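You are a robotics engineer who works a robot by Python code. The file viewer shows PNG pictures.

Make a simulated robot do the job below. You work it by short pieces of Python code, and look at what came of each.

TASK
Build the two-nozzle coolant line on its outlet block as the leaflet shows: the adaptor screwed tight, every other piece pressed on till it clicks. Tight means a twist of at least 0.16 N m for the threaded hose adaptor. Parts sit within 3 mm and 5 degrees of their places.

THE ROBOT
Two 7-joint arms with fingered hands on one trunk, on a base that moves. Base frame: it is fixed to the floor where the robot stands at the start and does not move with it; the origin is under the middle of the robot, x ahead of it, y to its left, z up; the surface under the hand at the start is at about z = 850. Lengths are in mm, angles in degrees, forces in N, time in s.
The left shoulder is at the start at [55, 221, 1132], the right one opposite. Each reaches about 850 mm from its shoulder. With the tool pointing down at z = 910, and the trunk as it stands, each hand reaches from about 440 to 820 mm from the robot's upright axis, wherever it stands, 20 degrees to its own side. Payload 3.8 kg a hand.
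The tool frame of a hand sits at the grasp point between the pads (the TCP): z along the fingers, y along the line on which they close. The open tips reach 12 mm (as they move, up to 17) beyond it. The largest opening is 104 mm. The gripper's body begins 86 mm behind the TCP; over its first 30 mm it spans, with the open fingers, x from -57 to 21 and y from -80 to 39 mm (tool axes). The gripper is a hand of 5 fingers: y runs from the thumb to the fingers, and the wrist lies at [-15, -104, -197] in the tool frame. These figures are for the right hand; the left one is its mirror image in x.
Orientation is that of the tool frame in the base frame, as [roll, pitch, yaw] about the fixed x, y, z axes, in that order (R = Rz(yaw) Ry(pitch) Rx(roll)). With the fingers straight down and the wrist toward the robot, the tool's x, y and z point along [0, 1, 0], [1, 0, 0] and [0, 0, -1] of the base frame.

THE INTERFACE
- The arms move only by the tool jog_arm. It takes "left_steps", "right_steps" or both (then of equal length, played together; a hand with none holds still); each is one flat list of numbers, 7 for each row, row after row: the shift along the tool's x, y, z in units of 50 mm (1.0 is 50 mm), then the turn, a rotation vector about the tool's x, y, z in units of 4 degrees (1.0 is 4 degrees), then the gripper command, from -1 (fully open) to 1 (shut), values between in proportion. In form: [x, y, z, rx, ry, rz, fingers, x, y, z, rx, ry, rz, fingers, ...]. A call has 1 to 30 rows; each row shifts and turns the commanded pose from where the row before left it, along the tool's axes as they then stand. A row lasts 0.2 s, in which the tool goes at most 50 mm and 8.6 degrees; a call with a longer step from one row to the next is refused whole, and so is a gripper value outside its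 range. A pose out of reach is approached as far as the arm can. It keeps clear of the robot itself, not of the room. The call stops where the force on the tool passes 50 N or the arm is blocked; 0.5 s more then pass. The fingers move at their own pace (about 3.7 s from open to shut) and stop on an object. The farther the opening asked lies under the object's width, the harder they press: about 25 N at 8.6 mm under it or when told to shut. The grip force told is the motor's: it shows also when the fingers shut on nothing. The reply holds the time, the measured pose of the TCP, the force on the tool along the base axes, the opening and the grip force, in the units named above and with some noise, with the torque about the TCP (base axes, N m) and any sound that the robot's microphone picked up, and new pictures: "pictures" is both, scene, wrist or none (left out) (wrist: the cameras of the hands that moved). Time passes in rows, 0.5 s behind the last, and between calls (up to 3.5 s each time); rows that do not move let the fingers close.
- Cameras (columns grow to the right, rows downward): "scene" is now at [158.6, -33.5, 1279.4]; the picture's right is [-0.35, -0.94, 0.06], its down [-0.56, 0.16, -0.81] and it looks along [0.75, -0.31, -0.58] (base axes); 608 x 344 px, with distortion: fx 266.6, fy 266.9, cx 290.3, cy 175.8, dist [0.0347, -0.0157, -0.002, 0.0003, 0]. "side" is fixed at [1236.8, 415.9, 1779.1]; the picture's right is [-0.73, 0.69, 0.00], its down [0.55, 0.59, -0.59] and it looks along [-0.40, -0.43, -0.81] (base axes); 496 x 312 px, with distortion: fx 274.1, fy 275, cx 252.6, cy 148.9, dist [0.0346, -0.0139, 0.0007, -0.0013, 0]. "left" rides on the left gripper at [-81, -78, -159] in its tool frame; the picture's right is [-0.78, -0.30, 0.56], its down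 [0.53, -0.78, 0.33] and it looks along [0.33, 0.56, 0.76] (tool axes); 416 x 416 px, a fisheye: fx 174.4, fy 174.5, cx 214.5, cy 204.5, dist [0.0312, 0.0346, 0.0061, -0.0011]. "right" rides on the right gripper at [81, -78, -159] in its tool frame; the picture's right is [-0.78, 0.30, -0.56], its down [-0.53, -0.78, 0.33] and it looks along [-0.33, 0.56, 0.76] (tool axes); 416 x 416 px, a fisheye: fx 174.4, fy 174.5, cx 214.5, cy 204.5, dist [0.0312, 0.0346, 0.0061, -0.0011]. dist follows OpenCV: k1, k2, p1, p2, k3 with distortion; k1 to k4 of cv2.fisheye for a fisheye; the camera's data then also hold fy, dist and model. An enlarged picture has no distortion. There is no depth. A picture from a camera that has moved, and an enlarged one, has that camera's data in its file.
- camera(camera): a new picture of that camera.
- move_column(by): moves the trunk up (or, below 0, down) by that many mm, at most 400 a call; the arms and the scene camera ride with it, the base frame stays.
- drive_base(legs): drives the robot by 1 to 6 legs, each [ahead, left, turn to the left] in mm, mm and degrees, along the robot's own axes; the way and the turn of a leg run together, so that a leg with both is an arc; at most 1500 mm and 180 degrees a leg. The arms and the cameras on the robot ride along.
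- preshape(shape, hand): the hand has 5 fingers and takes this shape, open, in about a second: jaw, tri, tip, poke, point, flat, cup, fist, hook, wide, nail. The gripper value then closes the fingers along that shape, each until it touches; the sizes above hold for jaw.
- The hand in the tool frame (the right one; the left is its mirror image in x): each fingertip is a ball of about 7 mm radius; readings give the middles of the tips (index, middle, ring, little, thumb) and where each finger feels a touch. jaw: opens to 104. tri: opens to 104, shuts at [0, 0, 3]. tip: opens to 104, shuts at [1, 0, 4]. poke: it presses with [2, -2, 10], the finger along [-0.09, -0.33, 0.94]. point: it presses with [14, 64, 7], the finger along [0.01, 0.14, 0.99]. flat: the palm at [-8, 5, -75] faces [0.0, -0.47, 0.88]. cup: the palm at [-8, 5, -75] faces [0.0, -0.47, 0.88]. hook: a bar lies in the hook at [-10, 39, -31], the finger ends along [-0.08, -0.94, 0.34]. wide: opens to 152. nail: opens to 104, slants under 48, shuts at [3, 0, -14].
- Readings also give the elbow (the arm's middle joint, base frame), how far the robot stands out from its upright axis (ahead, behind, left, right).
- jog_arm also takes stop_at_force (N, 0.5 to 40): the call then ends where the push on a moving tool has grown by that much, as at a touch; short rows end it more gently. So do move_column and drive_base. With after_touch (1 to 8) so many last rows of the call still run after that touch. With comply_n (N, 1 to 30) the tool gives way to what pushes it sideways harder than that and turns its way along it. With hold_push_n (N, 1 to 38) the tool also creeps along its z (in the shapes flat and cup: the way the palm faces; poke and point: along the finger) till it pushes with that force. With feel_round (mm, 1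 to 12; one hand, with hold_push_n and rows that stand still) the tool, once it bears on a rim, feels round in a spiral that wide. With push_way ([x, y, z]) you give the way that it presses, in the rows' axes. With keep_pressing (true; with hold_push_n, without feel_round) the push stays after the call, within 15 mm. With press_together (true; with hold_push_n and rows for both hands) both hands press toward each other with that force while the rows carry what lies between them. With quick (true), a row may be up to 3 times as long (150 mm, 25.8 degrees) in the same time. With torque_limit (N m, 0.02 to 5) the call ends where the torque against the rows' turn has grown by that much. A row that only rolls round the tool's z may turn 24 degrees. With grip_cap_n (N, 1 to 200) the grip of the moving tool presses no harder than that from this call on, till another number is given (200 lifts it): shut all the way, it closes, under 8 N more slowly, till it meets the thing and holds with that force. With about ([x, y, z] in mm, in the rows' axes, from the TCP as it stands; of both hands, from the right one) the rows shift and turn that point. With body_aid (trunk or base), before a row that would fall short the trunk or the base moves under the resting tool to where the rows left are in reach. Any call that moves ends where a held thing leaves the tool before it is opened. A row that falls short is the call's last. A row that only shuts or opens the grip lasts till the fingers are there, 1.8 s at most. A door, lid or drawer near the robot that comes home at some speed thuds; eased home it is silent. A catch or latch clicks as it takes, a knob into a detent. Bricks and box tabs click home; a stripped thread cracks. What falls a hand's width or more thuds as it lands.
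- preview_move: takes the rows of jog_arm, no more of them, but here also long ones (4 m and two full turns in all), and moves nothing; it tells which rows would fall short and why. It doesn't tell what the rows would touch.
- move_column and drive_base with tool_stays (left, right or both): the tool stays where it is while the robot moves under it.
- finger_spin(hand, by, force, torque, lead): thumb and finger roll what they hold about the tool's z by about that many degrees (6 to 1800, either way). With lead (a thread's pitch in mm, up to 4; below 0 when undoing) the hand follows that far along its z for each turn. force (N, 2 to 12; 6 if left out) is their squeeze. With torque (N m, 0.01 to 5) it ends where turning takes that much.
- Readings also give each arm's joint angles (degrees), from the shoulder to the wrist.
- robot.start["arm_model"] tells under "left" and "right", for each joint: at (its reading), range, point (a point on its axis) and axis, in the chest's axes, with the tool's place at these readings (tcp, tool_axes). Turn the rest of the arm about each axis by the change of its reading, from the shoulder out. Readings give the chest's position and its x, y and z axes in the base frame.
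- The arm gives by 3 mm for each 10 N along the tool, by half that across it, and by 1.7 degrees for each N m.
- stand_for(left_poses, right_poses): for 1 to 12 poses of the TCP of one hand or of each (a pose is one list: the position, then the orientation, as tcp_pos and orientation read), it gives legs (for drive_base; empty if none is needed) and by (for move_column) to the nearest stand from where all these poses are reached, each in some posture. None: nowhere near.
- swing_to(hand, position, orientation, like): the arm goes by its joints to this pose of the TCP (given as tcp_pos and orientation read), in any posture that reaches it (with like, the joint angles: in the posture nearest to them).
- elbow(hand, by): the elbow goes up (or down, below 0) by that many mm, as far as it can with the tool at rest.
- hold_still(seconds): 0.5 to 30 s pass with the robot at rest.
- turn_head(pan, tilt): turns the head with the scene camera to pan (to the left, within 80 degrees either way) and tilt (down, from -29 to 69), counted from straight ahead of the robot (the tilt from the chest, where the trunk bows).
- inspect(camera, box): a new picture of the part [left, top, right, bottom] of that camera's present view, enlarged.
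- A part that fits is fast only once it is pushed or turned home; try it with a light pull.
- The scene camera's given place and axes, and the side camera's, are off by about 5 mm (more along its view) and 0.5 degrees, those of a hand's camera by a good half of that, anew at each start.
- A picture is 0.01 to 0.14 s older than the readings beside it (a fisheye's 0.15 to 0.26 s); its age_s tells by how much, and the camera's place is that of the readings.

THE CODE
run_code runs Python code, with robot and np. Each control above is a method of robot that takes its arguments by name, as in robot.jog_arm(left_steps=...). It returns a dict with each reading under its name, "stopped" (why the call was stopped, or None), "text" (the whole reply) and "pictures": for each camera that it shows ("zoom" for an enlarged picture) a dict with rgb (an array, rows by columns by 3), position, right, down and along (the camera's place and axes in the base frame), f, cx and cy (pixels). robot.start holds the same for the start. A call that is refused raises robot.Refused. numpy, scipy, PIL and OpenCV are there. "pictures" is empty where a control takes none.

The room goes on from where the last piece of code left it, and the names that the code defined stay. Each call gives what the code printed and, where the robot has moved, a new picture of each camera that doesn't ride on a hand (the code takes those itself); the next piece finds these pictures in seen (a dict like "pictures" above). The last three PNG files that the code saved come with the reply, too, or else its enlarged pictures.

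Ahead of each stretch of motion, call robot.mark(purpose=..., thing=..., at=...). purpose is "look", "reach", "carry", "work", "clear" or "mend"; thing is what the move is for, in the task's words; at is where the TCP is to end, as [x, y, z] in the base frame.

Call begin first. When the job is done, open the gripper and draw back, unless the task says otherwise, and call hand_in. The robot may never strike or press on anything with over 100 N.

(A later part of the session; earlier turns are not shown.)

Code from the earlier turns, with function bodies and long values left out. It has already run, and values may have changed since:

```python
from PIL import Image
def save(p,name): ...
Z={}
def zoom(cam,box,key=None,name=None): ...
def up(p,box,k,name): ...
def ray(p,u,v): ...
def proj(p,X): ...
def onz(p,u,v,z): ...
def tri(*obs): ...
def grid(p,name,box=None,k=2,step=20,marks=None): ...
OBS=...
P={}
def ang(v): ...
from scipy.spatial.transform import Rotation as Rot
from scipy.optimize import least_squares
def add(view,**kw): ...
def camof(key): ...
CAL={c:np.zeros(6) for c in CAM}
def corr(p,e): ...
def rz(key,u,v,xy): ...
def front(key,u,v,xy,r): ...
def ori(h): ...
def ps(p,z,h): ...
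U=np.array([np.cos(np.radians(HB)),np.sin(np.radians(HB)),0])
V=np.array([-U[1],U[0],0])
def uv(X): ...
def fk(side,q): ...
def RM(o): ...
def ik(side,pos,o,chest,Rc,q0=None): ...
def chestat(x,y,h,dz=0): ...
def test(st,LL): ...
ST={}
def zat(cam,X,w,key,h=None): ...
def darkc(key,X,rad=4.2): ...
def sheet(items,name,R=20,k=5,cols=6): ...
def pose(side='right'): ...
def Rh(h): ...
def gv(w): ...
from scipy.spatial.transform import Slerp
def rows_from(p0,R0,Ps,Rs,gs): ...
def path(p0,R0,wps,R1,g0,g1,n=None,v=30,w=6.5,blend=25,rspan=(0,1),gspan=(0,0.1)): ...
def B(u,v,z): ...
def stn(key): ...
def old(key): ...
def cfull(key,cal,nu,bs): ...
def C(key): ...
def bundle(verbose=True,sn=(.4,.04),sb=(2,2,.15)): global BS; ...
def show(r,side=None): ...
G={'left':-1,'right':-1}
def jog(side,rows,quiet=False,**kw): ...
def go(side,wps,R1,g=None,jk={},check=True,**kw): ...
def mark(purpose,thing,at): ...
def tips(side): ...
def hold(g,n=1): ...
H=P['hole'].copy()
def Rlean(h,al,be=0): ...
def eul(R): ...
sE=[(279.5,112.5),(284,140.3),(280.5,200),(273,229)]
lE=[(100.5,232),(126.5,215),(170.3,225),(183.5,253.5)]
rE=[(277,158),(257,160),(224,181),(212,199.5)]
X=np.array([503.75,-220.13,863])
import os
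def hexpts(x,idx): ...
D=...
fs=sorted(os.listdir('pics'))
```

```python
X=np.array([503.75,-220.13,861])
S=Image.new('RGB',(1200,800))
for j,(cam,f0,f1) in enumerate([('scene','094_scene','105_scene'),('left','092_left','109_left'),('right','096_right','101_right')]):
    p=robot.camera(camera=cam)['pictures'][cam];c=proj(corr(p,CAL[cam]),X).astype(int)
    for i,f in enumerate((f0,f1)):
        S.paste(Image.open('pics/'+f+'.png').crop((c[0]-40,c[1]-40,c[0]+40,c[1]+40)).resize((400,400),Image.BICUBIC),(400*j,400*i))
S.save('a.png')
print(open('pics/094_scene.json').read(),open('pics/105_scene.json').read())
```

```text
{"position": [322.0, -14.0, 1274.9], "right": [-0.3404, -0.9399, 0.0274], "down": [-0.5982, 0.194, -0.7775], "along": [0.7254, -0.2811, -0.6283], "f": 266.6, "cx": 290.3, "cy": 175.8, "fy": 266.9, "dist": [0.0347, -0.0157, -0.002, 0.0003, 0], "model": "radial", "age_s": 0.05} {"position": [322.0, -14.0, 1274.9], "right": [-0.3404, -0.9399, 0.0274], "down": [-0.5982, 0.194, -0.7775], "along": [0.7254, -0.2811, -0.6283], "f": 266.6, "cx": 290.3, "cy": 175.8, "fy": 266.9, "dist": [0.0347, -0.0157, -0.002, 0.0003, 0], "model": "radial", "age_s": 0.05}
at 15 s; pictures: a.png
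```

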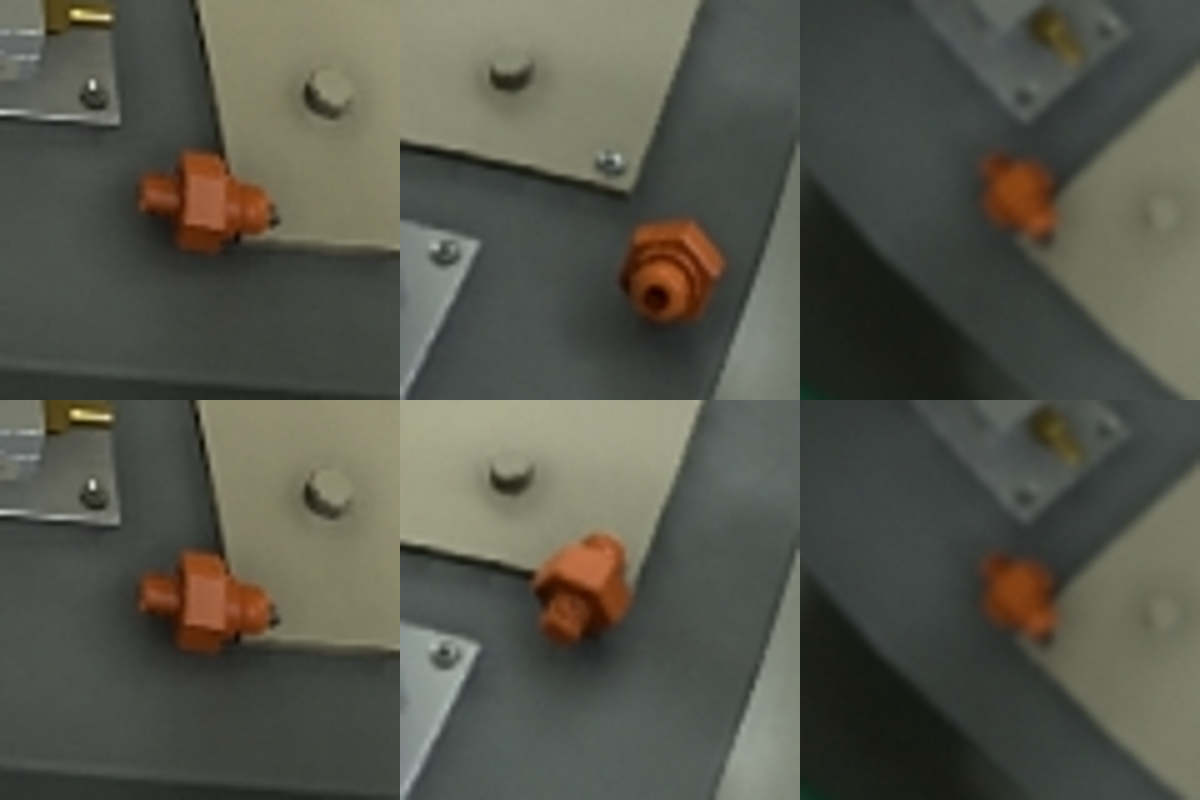

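```python
s=corr(seen['scene'],CAL['scene']);print('edge',uv(onz(s,365,319,848)))
p,R=pose('left');tgt=B(-127,-80,868);R1=Rh(-105)
f=np.array([.42,.82,.97,1.0]);fu=np.array([.5,.93,1,1]);fz=np.array([.33,.75,.94,1])
a0=uv(p);a1=uv(tgt)
Ps=[B(a0[0]+(a1[0]-a0[0])*x,a0[1]+(a1[1]-a0[1])*y,a0[2]+(a1[2]-a0[2])*z) for x,y,z in zip(fu,f,fz)]
Rs=Slerp([0,1],Rot.from_matrix([R,R1]))([.38,.76,.96,1]).as_matrix()
rows=rows_from(p,R,Ps,Rs,[gv(14)]*4)
t=robot.preview_move(left_steps=rows)['text'];print(t)
if 'every row is in reach' in t:
    mark('mend','threaded hose adaptor',tgt)
    r=jog('left',rows,quick=True,pictures='scene');save(r['pictures']['scene'],'a.png')
    zat('scene',B(-90,-85,860),130,'s9_a');grid(Z['s9_a'],'b.png')
    save(robot.camera(camera='left')['pictures']['left'],'c.png')
```

```text
edge [-125.12  -81.87  848.  ]
every row is in reach
left fingertips at the last pose, as now bent (base frame): [[451.0, -199.0, 866.0], [465.0, -190.0, 916.0], [481.0, -191.0, 924.0], [492.0, -193.0, 931.0], [457.0, -182.0, 867.0]]
t: 15.9
left_tcp_pos: [454.6, -191.0, 867.9]
left_orientation: [180.0, -0.3, -15.2]
left_ft_force: [-0.3, -0.2, 0.3]
left_wrist_torque: [0.01, -0.05, 0.01]
left_finger_gap: 12.7
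left_gripper_force: 0.1
left_fingertips: [[-1.2, 12.8, 4.0], [8.6, -3.6, -47.1], [25.2, -6.7, -54.5], [36.3, -8.2, -61.7], [0.1, -15.0, 2.7]]
left_joint angles: [71.0, 12.6, -77.2, 108.0, 68.9, -66.6, -6.3]
left_elbow: [519.9, 227.1, 1000.0]
left joints allow a turn about the tool's z of: [120.0, -140.0]
chest position: [181.0, 27.9, 1137.4]
at 16 s; pictures: scene, side, a.png, b.png, c.png
```

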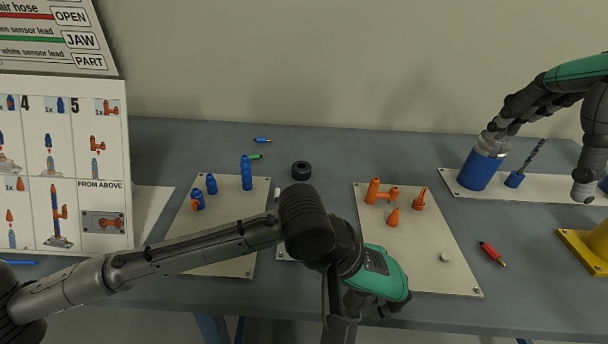

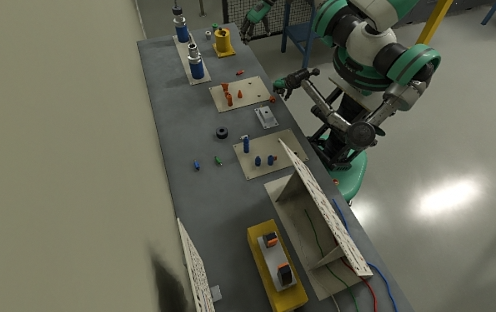

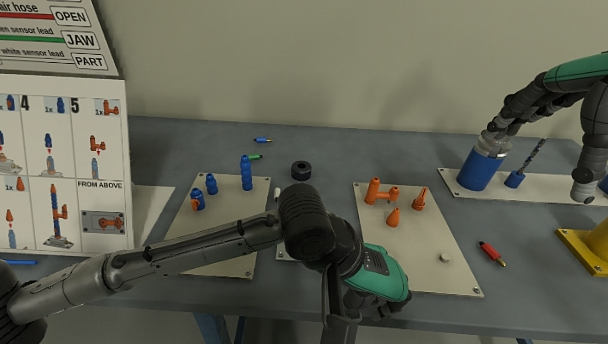

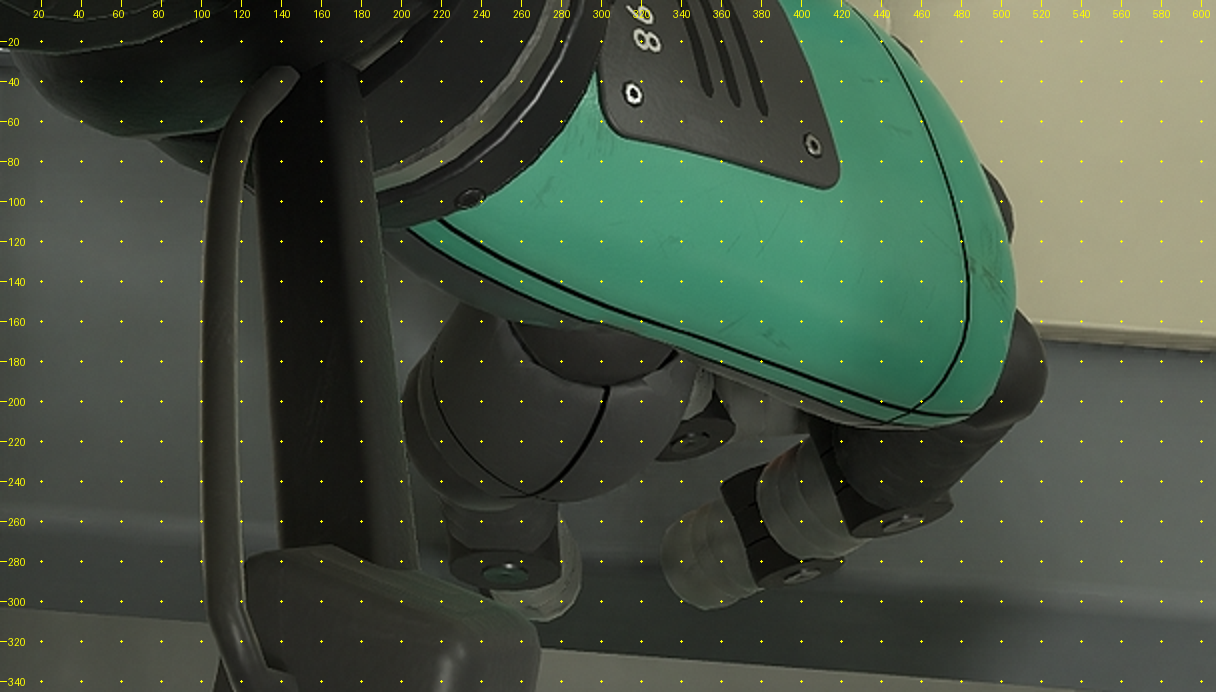

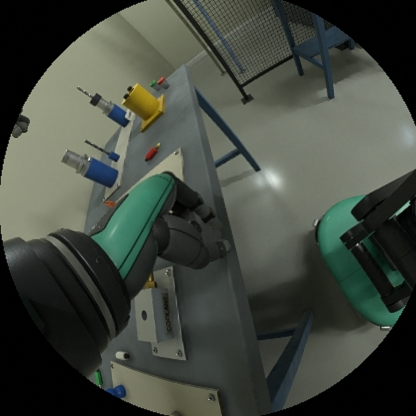

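```python
X=np.array([503.75,-220.13,863])
zat('side',X,50,'d_ad2');grid(Z['d_ad2'],'b.png',box=(180,90,340,220),k=6,step=10)
zat('right',X,65,'r9_a');grid(Z['r9_a'],'c.png',box=(100,100,320,320),k=4,step=10)
```

```text
at 16 s; pictures: b.png, c.png
```

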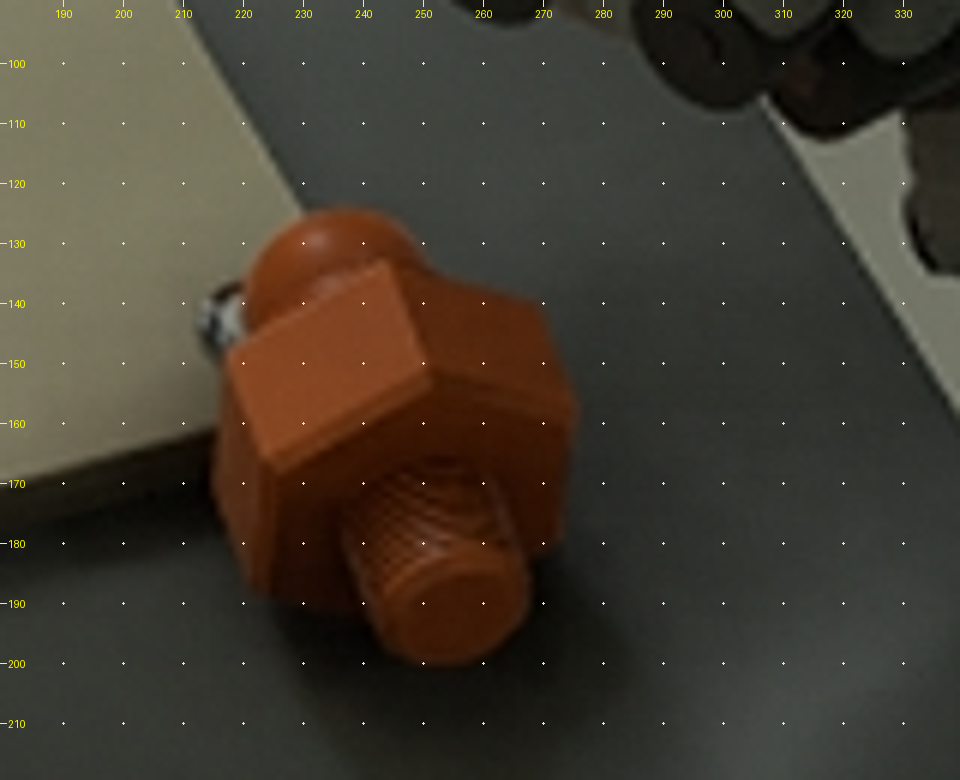

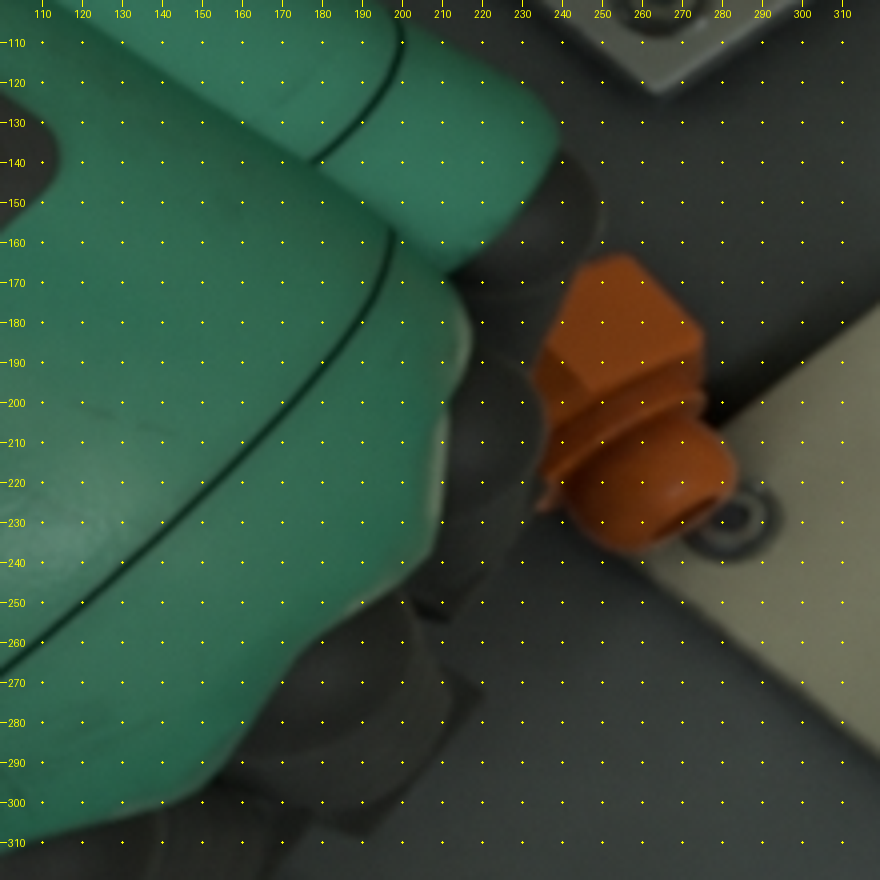

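```python
def adframe(x):
    c=B(x[0],x[1],x[2]);R=Rot.from_euler('ZX',[x[3],x[5]],degrees=True).as_matrix();return c,R[:,0],R[:,1],R[:,2]
def hexpts(x,idx):
    c,u,a,k=adframe(x);rr=x[6] if len(x)>6 else 15
    return np.array([c+s*6*a+rr*(np.sin(np.radians(x[4]+60*i))*u+np.cos(np.radians(x[4]+60*i))*k) for i,s in idx])
Z['r7_c']=Z['r9_a']
D['r7_c']=[(1,1,256,162),(1,-1,275.5,181.5),(0,-1,247.5,196.5),(-2,-1,233.5,226)]
EX={'s7_a':[(-15.3,356,183.5)],'d_ad':[(19,253.5,191.5)],'r7_c':[(-22,272.5,227.5)],'l7_a':[(19,120,270.5)],'r7_a':[(-22,289.5,220.5)]}
def fit(keys,x0):
    def f(x):
        r=[];c,u,a,k=adframe(x)
        for key in keys:
            d=np.array(D[key]);d=d[:3] if key=='r7_c' else d;q=C(key);r+=list((proj(q,hexpts(x,d[:,:2]))-d[:,2:]).ravel())
            for s,uu,vv in EX[key]: r+=list(.5*(proj(q,c+s*a)-[uu,vv]))
        return r
    s=least_squares(f,x0);print(s.x,np.abs(s.fun).max());return s.x
xa=fit(['s7_a','d_ad','r7_c'],[-66,-88,863,-27,0,0,15]);fit(['s7_a','d_ad'],[-66,-88,863,-27,0,0,15])
D['l7_a']=[(i-1,s,u,v) for i,s,u,v in D['l7_a']]
fit(['l7_a','r7_a'],[-62,-89,863,-27,24,0,15])
c=onz(C('s7_a'),347,217,P['Rcorner_fl'][2]);print('tray corner',uv(c),rz('s7_a',345,227,c)[1]+854.9)
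print('screw',uv(onz(C('r7_a'),281.5,228,854.5)))
c,u,a,k=adframe(xa)
grid(Z['s7_a'],'a.png',box=(170,70,440,290),k=4,step=50,marks=proj(C('s7_a'),list(hexpts(xa,[(i,s) for i in range(6) for s in(1,-1)]))+[c+a*s for s in (-22,-15.3,0,19)]))
```

```text
[-67.78 -86.57 859.92 -29.64  -0.64  -2.42  15.05] 2.4113528293709123
[-67.8  -86.61 859.95 -29.94  -0.59  -2.97  15.1 ] 0.9761614755865367
[-62.49 -89.58 863.74 -28.58  23.31  -0.96  15.  ] 1.6206926315659587
tray corner [ -75.31 -100.37  852.62] 847.8
screw [ -67.12 -109.41  854.5 ]
at 16 s; pictures: a.png
```

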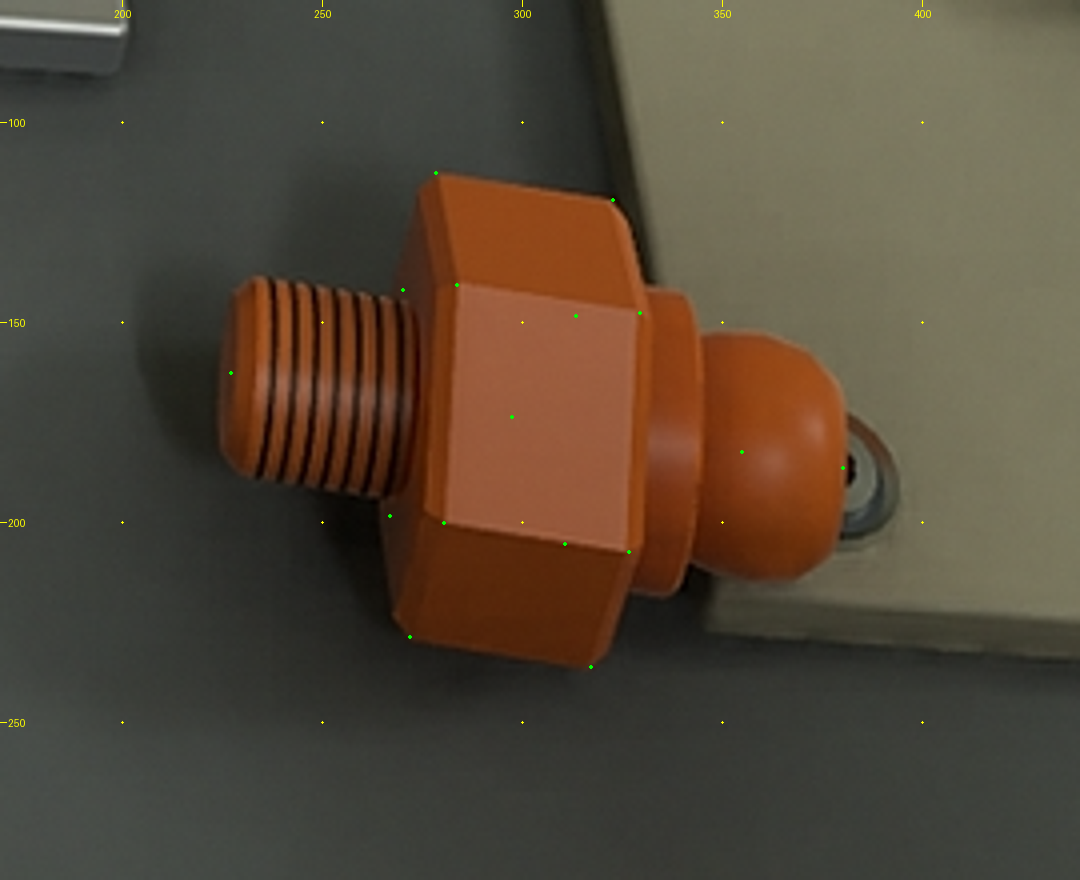

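```python
HCc,ADu,ADa,ADk=adframe(xa)
mark('mend','threaded hose adaptor',HCc)
show(robot.preshape(shape='tri',hand='right'),'right')
p,R=pose('right')
zat('scene',p+[0,0,30],220,'s10_h');save(Z['s10_h'],'a.png')
zat('right',p+[0,0,30],200,'r10_h');save(Z['r10_h'],'b.png')
zat('side',p+[0,0,50],100,'d_h');save(Z['d_h'],'c.png')
```

```text
t: 16.8
right_tcp_pos: [472.8, -361.0, 1103.6]
right_orientation: [-180.0, 0.0, 80.0]
right_ft_force: [-0.5, 0.6, -0.2]
right_wrist_torque: [-0.01, 0.0, -0.01]
right_finger_gap: 102.2
right_gripper_force: 0.0
right_fingertips: [[9.7, 57.8, 2.8], [-8.9, 59.3, 4.2], [-26.1, -7.7, -51.0], [-36.6, -8.8, -54.7], [-0.3, -59.2, 2.4]]
right_joint angles: [55.8, 123.2, -20.6, 134.2, 109.5, -61.9, 30.3]
right_elbow: [49.1, -428.2, 1256.8]
chest position: [181.1, 27.9, 1137.4]
at 17 s; pictures: scene, side, a.png, b.png, c.png
```

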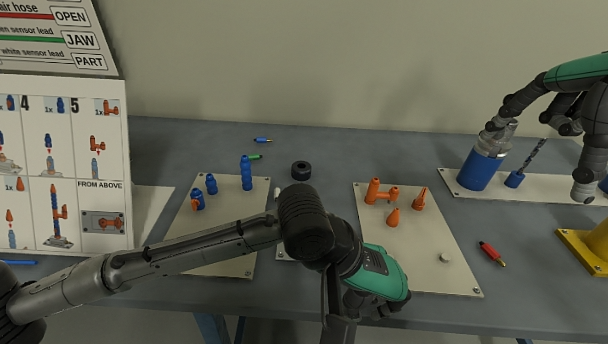

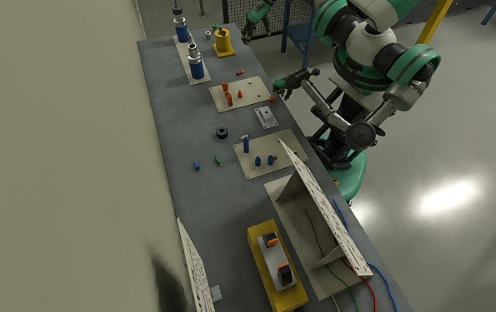

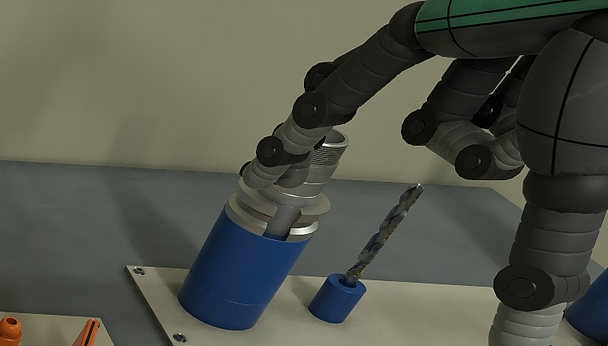

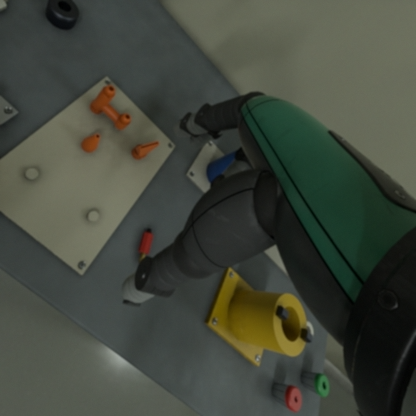

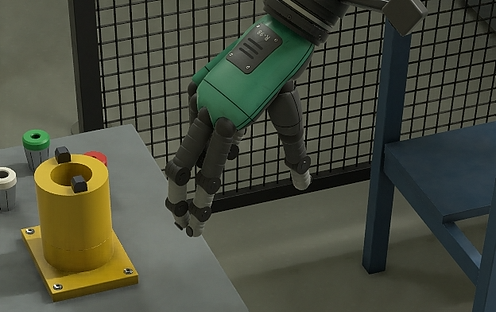

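```python
p,R=pose('right')
def toolx(key,u,v,x):
    o,d=ray(C(key),u,v);o=R.T@(o-p);d=R.T@d;return o+d*(x-o[0])/d[0]
KN={'ringPIP':toolx('s10_h',420,127,-29),'ringDIP':toolx('s10_h',474,160,-27),'litPIP':toolx('s10_h',490,110,-45),'idxPIP':toolx('s10_h',312,110,9),'idxDIP':toolx('s10_h',272,152,9),'idxMCP':toolx('s10_h',412,25,8),'thIP':toolx('s10_h',530,287,2),'thMP':toolx('s10_h',565,180,3)}
KN['litDIP']=np.array([-40,5,-47.]);KN['body']=np.array([-57,-80,-86.]);KN['mid']=np.array([-9,25,4.]);KN['idx']=np.array([9.5,25,4.]);KN['th']=np.array([0,-28,3.])
for k,v in KN.items(): print(k,v)
ch,Rc=np.array(ST['chest position']),np.array(ST['chest axes']).T
for al in (40,45):
    Rg=Rlean(xa[3],al,-8);tcp=HCc+[0,0,2]-Rg[:,2]*3.5
    print(al,{k:np.round(uv(tcp+Rg@v)-[0,0,847.7]).tolist() for k,v in KN.items()})
    q,e,m=ik('right',tcp,eul(Rg),ch,Rc,ST['right_joint angles']);pts=fk('right',q)[2];print(al,np.round(q),round(e,1),round(m),uv(ch+Rc@pts[3]),uv(ch+Rc@pts[5]))
    for h in (-23,0,25,50,70):
        q,e,m=ik('right',H+[0,0,15],eul(Rlean(h,al-88,0)),ch,Rc,q);pts=fk('right',q)[2];print('   place',h,np.round(q),round(e,1),round(m),uv(ch+Rc@pts[3]),uv(ch+Rc@pts[5]))
print('pegs',uv(onz(s,390,257,860)),uv(onz(s,446,256,860)))
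```

```text
ringPIP [-29.    32.44 -31.78]
ringDIP [-27.     5.53 -31.16]
litPIP [-45.    23.35 -43.23]
idxPIP [  9.    50.04 -32.95]
idxDIP [ 9.   57.2  -8.43]
idxMCP [  8.    31.89 -76.66]
thIP [  2.   -52.46 -15.76]
thMP [  3.   -39.52 -50.98]
litDIP [-40.   5. -47.]
body [-57. -80. -86.]
mid [-9. 25.  4.]
idx [ 9.5 25.   4. ]
th [  0. -28.   3.]
40 {'ringPIP': [-42.0, -135.0, 27.0], 'ringDIP': [-69.0, -130.0, 24.0], 'litPIP': [-53.0, -153.0, 24.0], 'idxPIP': [-25.0, -108.0, 55.0], 'idxDIP': [-14.0, -94.0, 37.0], 'idxMCP': [-51.0, -134.0, 85.0], 'thIP': [-123.0, -91.0, 23.0], 'thMP': [-117.0, -114.0, 52.0], 'litDIP': [-72.0, -150.0, 28.0], 'body': [-163.0, -177.0, 35.0], 'mid': [-43.0, -96.0, 12.0], 'idx': [-43.0, -82.0, 23.0], 'th': [-95.0, -84.0, 11.0]}
40 [ 44.  98. -77. 144. -21. -29. 147.] 23.4 0 [-312.5 -477.5 1145.5] [-185.51 -227.36  973.01]
   place -23 [ 122.    5. -127.  102.   76. -102.   87.] 0.0 13 [-104.89 -133.85 1228.86] [-103.95  136.54 1040.87]
   place 0 [ 120.   16. -124.  119.   55.  -99.   78.] 0.0 16 [ -95.79 -186.47 1219.41] [-149.18   85.04 1040.87]
   place 25 [ 86.  42. -97. 133.  16. -98.  39.] 0.1 11 [-112.51 -308.22 1075.15] [-171.28   13.97 1040.85]
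   place 50 [ 49.  56. -62. 140.  11. -71.   3.] 0.0 4 [-198.68 -384.22  998.89] [-161.31  -59.74 1040.84]
   place 70 [ 38.  66. -48. 139.  31. -47. -22.] 0.0 5 [-234.97 -423.17 1019.42] [-131.27 -111.35 1040.84]
45 {'ringPIP': [-42.0, -135.0, 23.0], 'ringDIP': [-68.0, -130.0, 20.0], 'litPIP': [-53.0, -154.0, 19.0], 'idxPIP': [-25.0, -111.0, 53.0], 'idxDIP': [-14.0, -95.0, 37.0], 'idxMCP': [-51.0, -140.0, 80.0], 'thIP': [-123.0, -92.0, 22.0], 'thMP': [-117.0, -117.0, 49.0], 'litDIP': [-72.0, -151.0, 22.0], 'body': [-162.0, -180.0, 26.0], 'mid': [-43.0, -96.0, 11.0], 'idx': [-43.0, -82.0, 24.0], 'th': [-95.0, -84.0, 11.0]}
45 [-14. 112. -27. 144. 135.  40.   3.] 15.0 0 [-254.08 -446.78 1209.01] [-193.83 -234.02  964.96]
   place -23 [-66. 126.  34. 144. 164.  91. -87.] 194.0 0 [-144.11 -369.78 1155.69] [-205.64 -105.57  968.99]
   place 0 [-66. 128.  36. 144. 164.  86. -98.] 140.9 0 [-137.9  -361.01 1158.36] [-205.69  -96.75  973.91]
   place 25 [ -66.  128.   38.  143.  164.   76. -110.] 89.9 0 [-139.71 -363.5  1158.5 ] [-196.69  -92.78  979.85]
   place 50 [-31. 147.  13. 141. 164.  44. -89.] 41.7 0 [-164.59 -300.3  1303.57] [-140.13 -117.72 1030.57]
   place 70 [-28. 147.  15. 138. 164.  28. -98.] 0.1 0 [-174.59 -303.89 1312.97] [-118.25 -110.87 1052.14]
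pegs [ -18.73 -141.19  860.  ] [  -7.71 -244.04  860.  ]
at 17 s; pictures: none, as the robot has not moved
```

```python
al=42
Rg=Rlean(xa[3],al,-8);tcp=HCc+[0,0,2]-Rg[:,2]*3.5
Rp=Rlean(10,al-87.6,0)
print(robot.stand_for(right_poses=[[*map(float,tcp),*map(float,eul(Rg))],[*map(float,H+[0,0,15]),*map(float,eul(Rp))]])['text'])
for dz,db in ((70,0),(110,0),(150,0),(0,60),(0,90)):
    c2=ch+[-db*.985,db*.17,dz]
    for nm,pp,RR in (('hover',tcp+[0,0,35],Rg),('pick',tcp,Rg),('place',H+[0,0,15],Rp),('place+',H+[0,0,45],Rp),('spin',H+[0,0,15],Rh(20)),('valve',P['valve']-[0,0,22],Rh(60))):
        q,e,m=ik('right',pp,eul(RR),c2,Rc,[40,80,-40,120,60,-40,40]);pts=fk('right',q)[2];print(dz,db,nm,np.round(q),round(e,1),round(m),uv(c2+Rc@pts[3]))
```

```text
legs: []
by: 100.0
70 0 hover [ 39.  94. -79. 144. -29. -37. 151.] 1.0 0 [-302.9  -475.54 1198.88]
70 0 pick [  4.  89. -48. 139. -36. -38. 153.] 0.0 5 [-294.18 -471.83 1173.82]
70 0 place [ 12.   4. -38. 120. -43. -88.  -8.] 0.0 24 [-339.53 -186.17  910.02]
70 0 place+ [ 14.   2. -37. 123. -43. -91. -12.] 0.0 21 [-331.48 -173.91  911.61]
70 0 spin [ 58.  59. -65. 124.  46. -61.  36.] 0.0 20 [-186.28 -389.07 1095.98]
70 0 valve [ 76.   6. -72.  56.  80. -56. -29.] 0.0 29 [-107.7  -133.45 1096.56]
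110 0 hover [ -5.  88. -40. 138. -36. -37. 153.] 0.0 6 [-296.45 -471.82 1207.76]
110 0 pick [-34.  56.  -6. 132. -15. -23. 107.] 0.1 12 [-412.21 -446.48 1100.99]
110 0 place [ 14.  11. -42. 116. -39. -87.   2.] 0.0 28 [-322.78 -217.24  953.74]
110 0 place+ [ 11.   5. -38. 119. -43. -87.  -6.] 0.0 25 [-341.25 -190.2   949.77]
110 0 spin [ 50.  56. -62. 121.  41. -58.  34.] 0.0 23 [-197.71 -383.99 1109.84]
110 0 valve [ 73.   4. -72.  51.  79. -53. -33.] 0.0 27 [-116.7  -124.19 1120.64]
150 0 hover [-32.  63. -11. 131. -27. -25. 123.] 0.1 13 [-384.92 -457.2  1157.46]
150 0 pick [-32.  43.  -7. 125.  -3. -17.  84.] 0.0 19 [-447.82 -409.93 1099.22]
150 0 place [ 11.  11. -42. 111. -41. -81.   6.] 0.1 33 [-334.27 -220.46  992.16]
150 0 place+ [ 11.   9. -41. 115. -41. -84.   1.] 0.0 29 [-337.07 -210.44  990.93]
150 0 spin [ 42.  53. -59. 117.  36. -55.  31.] 0.0 27 [-211.48 -376.58 1123.84]
150 0 valve [ 70.   1. -72.  44.  80. -49. -39.] 0.0 24 [-127.19 -109.75 1148.1 ]
0 60 hover [ 51.  94. -69. 143.   7. -34. 127.] 0.0 1 [-356.18 -487.68 1132.43]
0 60 pick [ 25.  90. -50. 140.  -4. -34. 133.] 0.0 4 [-345.95 -484.29 1116.98]
0 60 place [  82.   32.  -88.  114.   19. -103.   39.] 0.0 12 [-159.75 -276.48 1055.95]
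0 60 place+ [  33.    1.  -35.  116.  -32. -100.  -15.] 0.0 15 [-300.55 -163.96  873.13]
0 60 spin [ 77.  54. -71. 114.  61. -63.  30.] 0.0 30 [-206.99 -378.77 1066.31]
0 60 valve [ 89. -10. -68.  22.  91. -62. -46.] 0.2 13 [-176.82  -68.58 1093.83]
0 90 hover [ -9.  66.  -0. 138.  28. -42.  88.] 0.0 6 [-412.64 -473.4  1008.95]
0 90 pick [-10.  61.  -4. 135.  23. -39.  85.] 0.0 9 [-424.66 -463.56  986.03]
0 90 place [ 89.  31. -94. 108.  24. -97.  42.] 0.1 18 [-180.48 -273.73 1084.2 ]
0 90 place+ [ 39.   5. -37. 110. -26. -99. -11.] 0.1 16 [-298.06 -180.72  890.72]
0 90 spin [ 77.  50. -70. 107.  62. -63.  26.] 0.0 37 [-225.2  -369.2  1064.09]
0 90 valve [ 92. -14. -69.  11.  95. -59. -53.] 17.4 9 [-216.99  -54.01 1105.48]
at 17 s; pictures: scene, side
```

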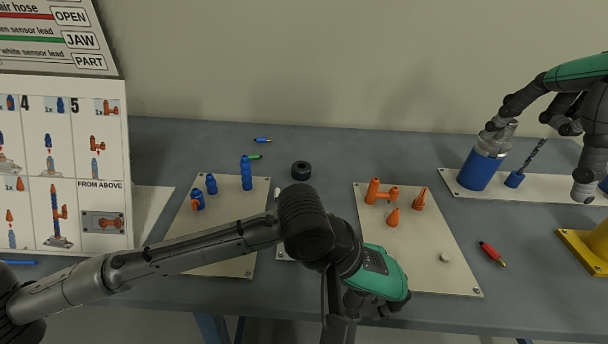

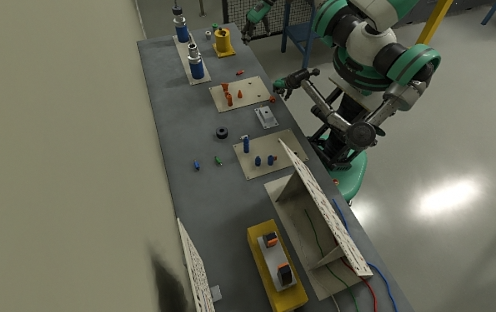

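```python
mark('mend','threaded hose adaptor',tcp)
r=show(robot.move_column(by=120));print(r['chest axes'],r['trunk travel left (down, up)'])
pL,RL=pose('left');pR,RR=pose('right');Lpark=B(-140,380,1010)
hov=tcp+[0,0,32]
ls=path(pL,RL,[Lpark],Rh(-50),G['left'],G['left'],n=16)+hold(G['left'],6)
rs=path(pR,RR,[B(-50,-200,1060),hov+[0,0,50],hov],Rg,-1,gv(42),n=22,blend=60,rspan=(0.25,1))
print(robot.preview_move(left_steps=ls,right_steps=rs)['text'])
```

```text
t: 18.9
left_tcp_pos: [455.9, -191.2, 987.1]
left_orientation: [179.9, -0.1, -15.0]
left_ft_force: [-0.5, 0.0, 0.6]
left_wrist_torque: [-0.01, -0.01, -0.03]
left_finger_gap: 12.7
left_gripper_force: 0.0
left_fingertips: [[-1.2, 12.8, 4.0], [8.6, -3.6, -47.1], [25.2, -6.7, -54.5], [36.3, -8.2, -61.7], [0.1, -15.0, 2.7]]
left_joint angles: [57.4, 9.8, -69.5, 101.6, 66.5, -71.8, -15.0]
left_elbow: [471.8, 219.4, 1098.8]
right_tcp_pos: [472.6, -361.8, 1221.9]
right_orientation: [-179.8, -0.1, 80.1]
right_ft_force: [-0.2, 0.4, -0.3]
right_wrist_torque: [0.04, 0.0, 0.0]
right_finger_gap: 102.2
right_gripper_force: 0.1
right_fingertips: [[9.7, 57.8, 2.8], [-8.9, 59.3, 4.2], [-25.7, -7.4, -54.8], [-37.1, -7.3, -61.3], [-0.1, -59.8, 1.8]]
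right_joint angles: [47.7, 106.2, -17.9, 129.9, 96.9, -72.9, 35.2]
right_elbow: [72.0, -463.4, 1333.6]
chest position: [150.3, 32.3, 1260.3]
[[0.984, -0.1728, -0.0429], [0.173, 0.9849, 0.0002], [0.0423, -0.0076, 0.9991]] [-332.0, 125.0]
every row is in reach
left fingertips at the last pose, as now bent (base frame): [[626.0, 228.0, 1007.0], [623.0, 247.0, 1058.0], [633.0, 260.0, 1066.0], [641.0, 268.0, 1073.0], [609.0, 250.0, 1008.0]]
right fingertips at the last pose, as now bent (base frame): [[560.0, -242.0, 910.0], [556.0, -254.0, 897.0], [469.0, -264.0, 920.0], [462.0, -276.0, 918.0], [455.0, -191.0, 888.0]]
at 19 s; pictures: scene, side
```

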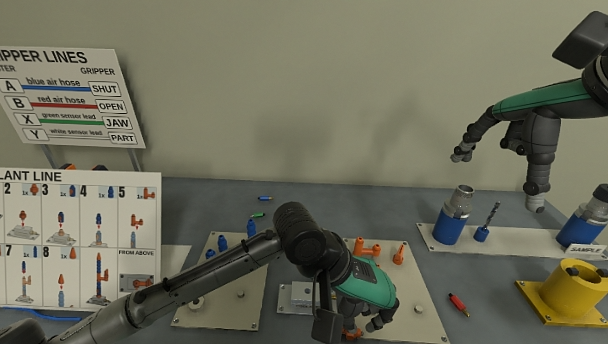

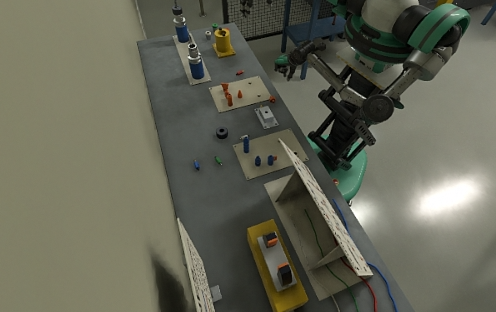

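```python
robot.turn_head(pan=-10,tilt=44)
r=show(robot.jog_arm(left_steps=ls,right_steps=rs));G['right']=gv(42)
def look(tag,X,side,cams=('scene','hand','side'),ws=(100,100,60),extra=None):
    names=['a.png','b.png','c.png']
    for cam,w,n in zip(cams,ws,names):
        cam=side if cam=='hand' else cam
        key={'scene':'s%s_a','left':'l%s_a','right':'r%s_a','side':'d_%s'}[cam]%tag
        zat(cam,np.array(X,float),w,key)
        pts=[v for k,v in P.items() if k not in GONE]+list(tips(side))+(list(extra) if extra is not None else [])
        grid(Z[key],n,marks=proj(C(key),pts))
GONE={'adaptor'}
HX=hexpts(xa,[(i,s) for i in (-2,-1,0,1) for s in(1,-1)])
look(11,HCc+[0,0,18],'right',extra=HX,ws=(100,110,70))
```

```text
t: 24.8
left_tcp_pos: [619.7, 238.0, 1010.4]
left_orientation: [179.9, 0.1, 39.8]
left_ft_force: [-0.4, -0.8, -0.1]
left_wrist_torque: [0.01, -0.03, 0.03]
left_finger_gap: 12.7
left_gripper_force: 0.1
left_fingertips: [[-1.2, 12.8, 4.0], [8.6, -3.6, -47.1], [25.2, -6.7, -54.5], [36.3, -8.2, -61.7], [0.1, -15.0, 2.7]]
left_joint angles: [33.0, 90.3, -39.9, 122.7, 91.4, -45.3, -10.3]
left_elbow: [305.3, 526.6, 1257.6]
right_tcp_pos: [505.3, -220.2, 896.2]
right_orientation: [169.4, -41.3, 67.0]
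right_ft_force: [-0.9, -0.6, -0.8]
right_wrist_torque: [0.0, -0.01, 0.01]
right_finger_gap: 43.0
right_gripper_force: 0.1
right_fingertips: [[9.4, 28.0, 4.1], [-8.8, 27.3, 3.9], [-24.9, -7.4, -54.8], [-37.1, -7.3, -61.3], [0.0, -28.8, 2.4]]
right_joint angles: [31.2, 82.3, -79.9, 130.8, -32.5, -36.0, 151.0]
right_elbow: [139.6, -476.7, 1199.7]
left joints allow a turn about the tool's z of: [180.0, -150.0]
right joints allow a turn about the tool's z of: [100.0, -20.0]
chest position: [150.2, 32.5, 1260.3]
at 25 s; pictures: scene, side, a.png, b.png, c.png
```

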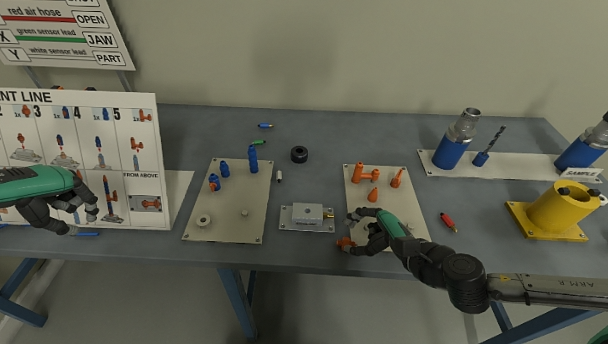

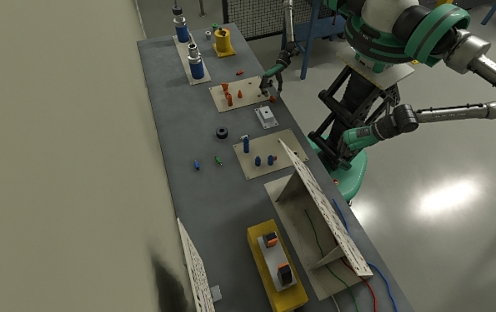

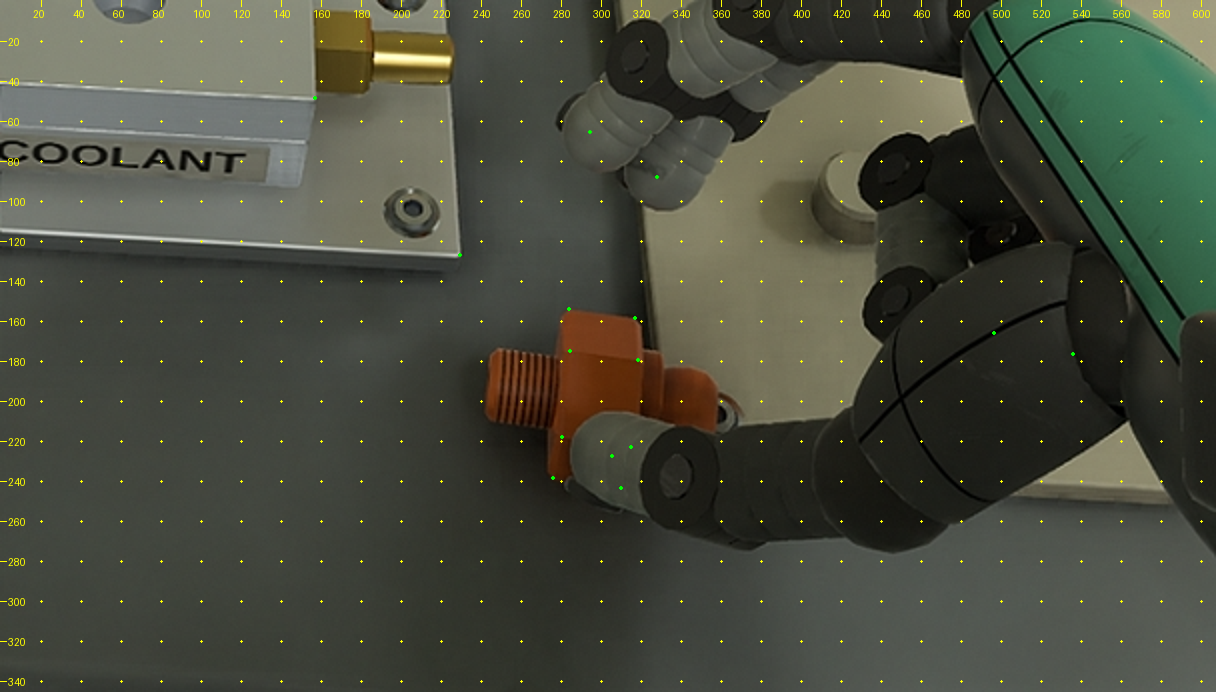

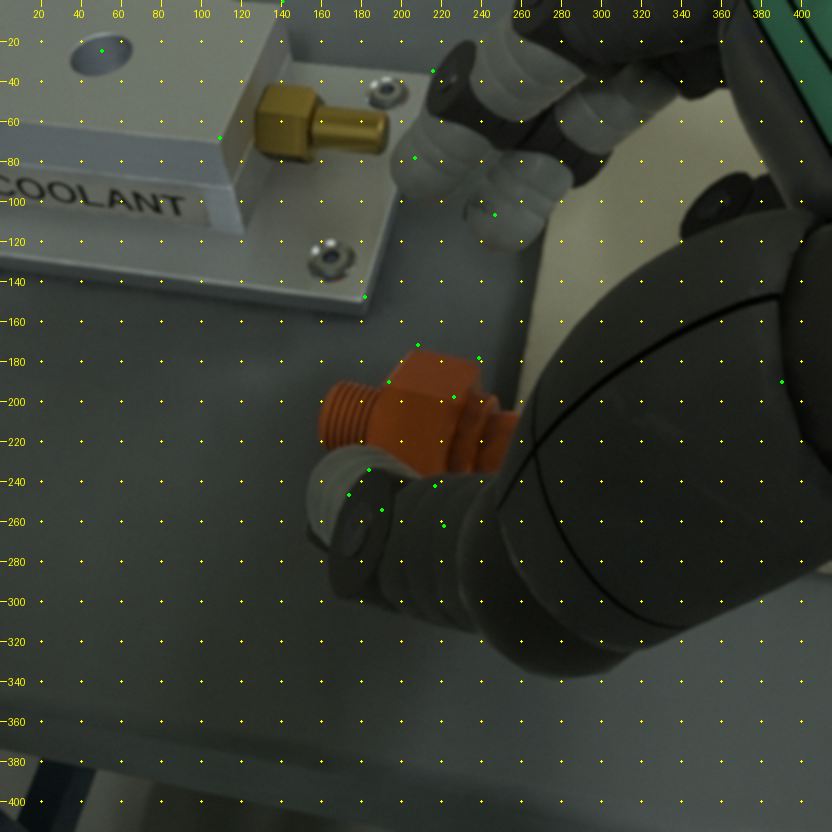

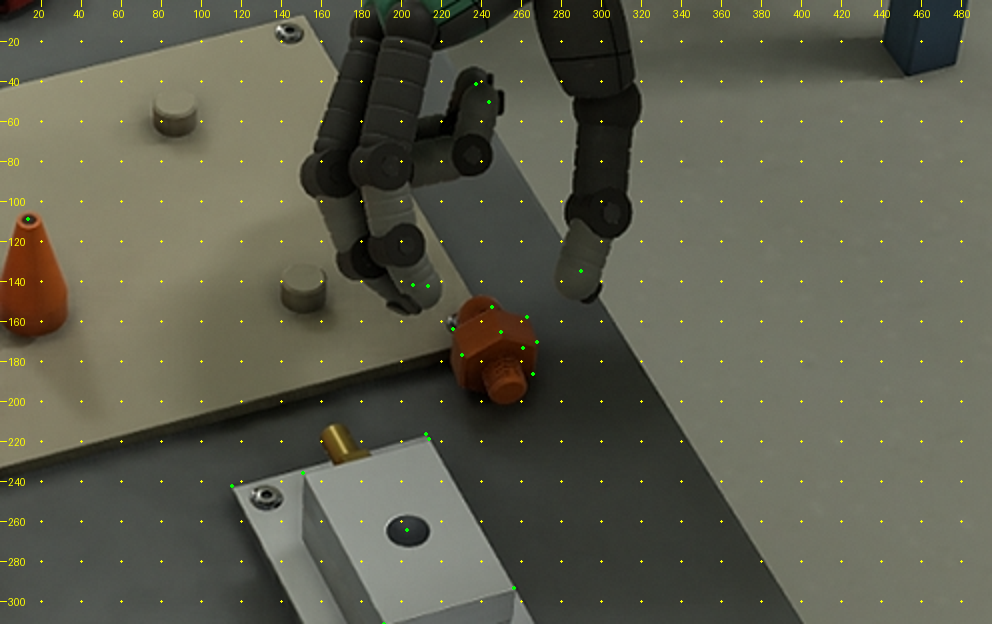

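```python
tp=tips('right')
for i,o in ((0,[(301,65),(214,79),(210.5,144)]),(1,[(331,85),(252,105),None]),(4,[(309,229),(180,249),(288.5,136)])):
    X,res=tri(*[(C(k),*c) for k,c in zip(('s11_a','r11_a','d_11'),o) if c]);print(i,uv(X)-uv(tp[i]),np.array(res))
zat('left',HCc+[0,0,18],50,'l11_a');grid(Z['l11_a'],'a.png',marks=proj(C('l11_a'),list(P.values())+list(tp)+list(HX)))
zat('side',HCc+[0,0,18],45,'d_11b');grid(Z['d_11b'],'b.png',marks=proj(C('d_11b'),list(P.values())+list(tp)+list(HX)),box=(140,70,360,240),k=5,step=10)
```

```text
0 [ 1.58 -2.09 -2.  ] [0.64 0.32 0.6 ]
1 [ 1.94 -1.48 -0.97] [0.06 0.06]
4 [ 0.45 -1.46 -1.77] [0.05 0.01 0.04]
at 25 s; pictures: a.png, b.png
```

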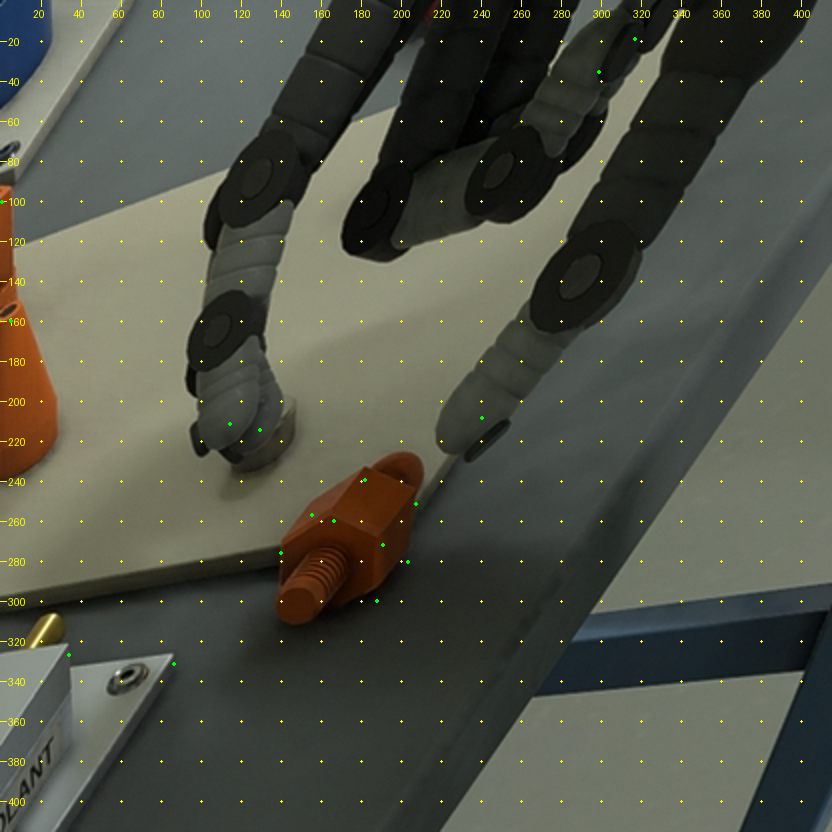

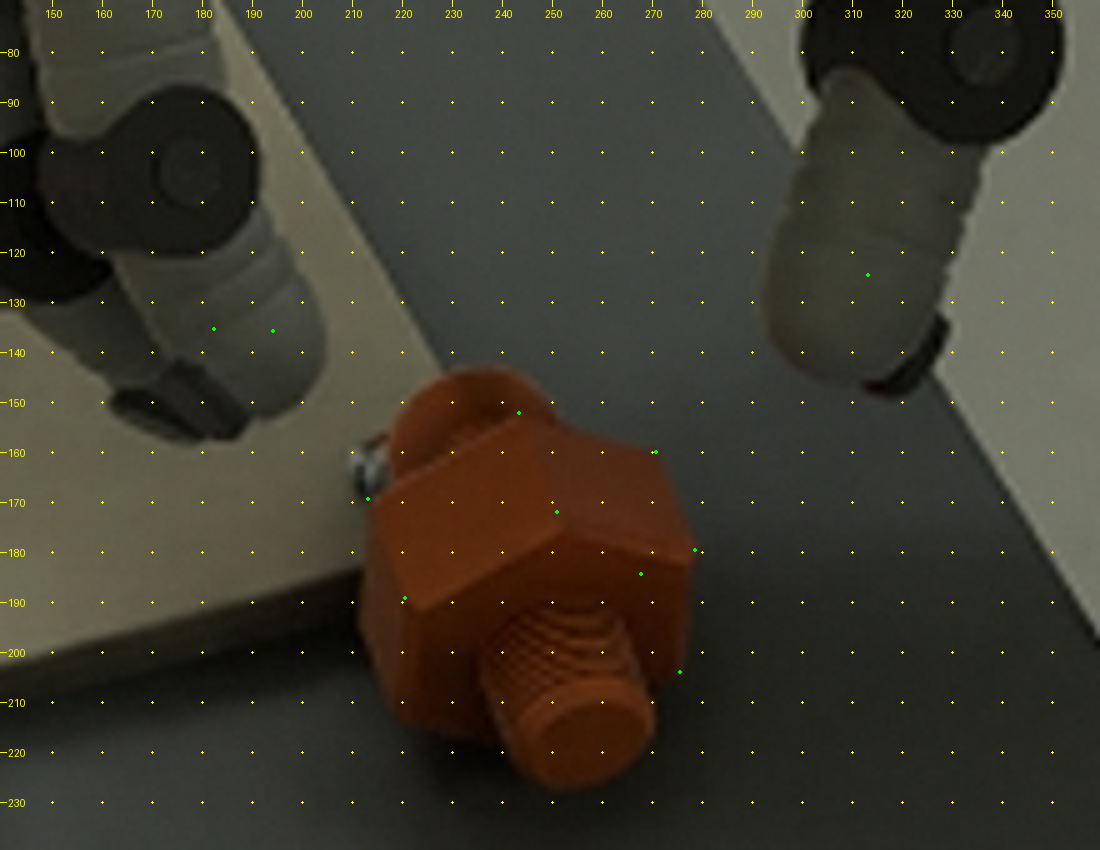

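```python
OFF={'right':1.2*U-1.7*V+[0,0,-1.6],'left':np.zeros(3)}
tg=tcp-1.0*U+1.0*V+[0,0,1.8]
go('right',[tg],Rg,n=6,jk=dict(stop_at_force=3))
print(uv(tg),uv(pose()[0]))
look(12,HCc+[0,0,3],'right',extra=HX,ws=(100,90,45))
def inad(X): d=np.array(X)-HCc; return np.array([d@ADu,d@ADa,d@ADk])
print([inad(t+OFF['right']) for t in tips('right')[[0,1,4]]])
```

```text
t: 26.7
right_tcp_pos: [505.0, -219.7, 866.9]
right_orientation: [168.7, -41.3, 68.1]
right_ft_force: [0.8, 0.1, -0.4]
right_wrist_torque: [0.0, 0.03, 0.01]
right_finger_gap: 43.0
right_gripper_force: 0.0
right_fingertips: [[9.4, 28.0, 4.1], [-8.8, 27.3, 3.9], [-24.9, -7.4, -54.8], [-37.1, -7.3, -61.3], [0.0, -28.8, 2.4]]
right_joint angles: [28.4, 78.6, -80.3, 125.7, -39.6, -35.6, 155.4]
right_elbow: [144.8, -474.9, 1183.9]
right joints allow a turn about the tool's z of: [140.0, -20.0]
chest position: [150.2, 32.5, 1260.3]
[-69.42 -87.86 866.29] [-68.66 -87.16 866.9 ]
[array([27.78,  7.08, 13.  ]), array([28.9 , -6.09,  0.47]), array([-27.64,  -0.71,  -0.65])]
at 27 s; pictures: scene, side, a.png, b.png, c.png
```

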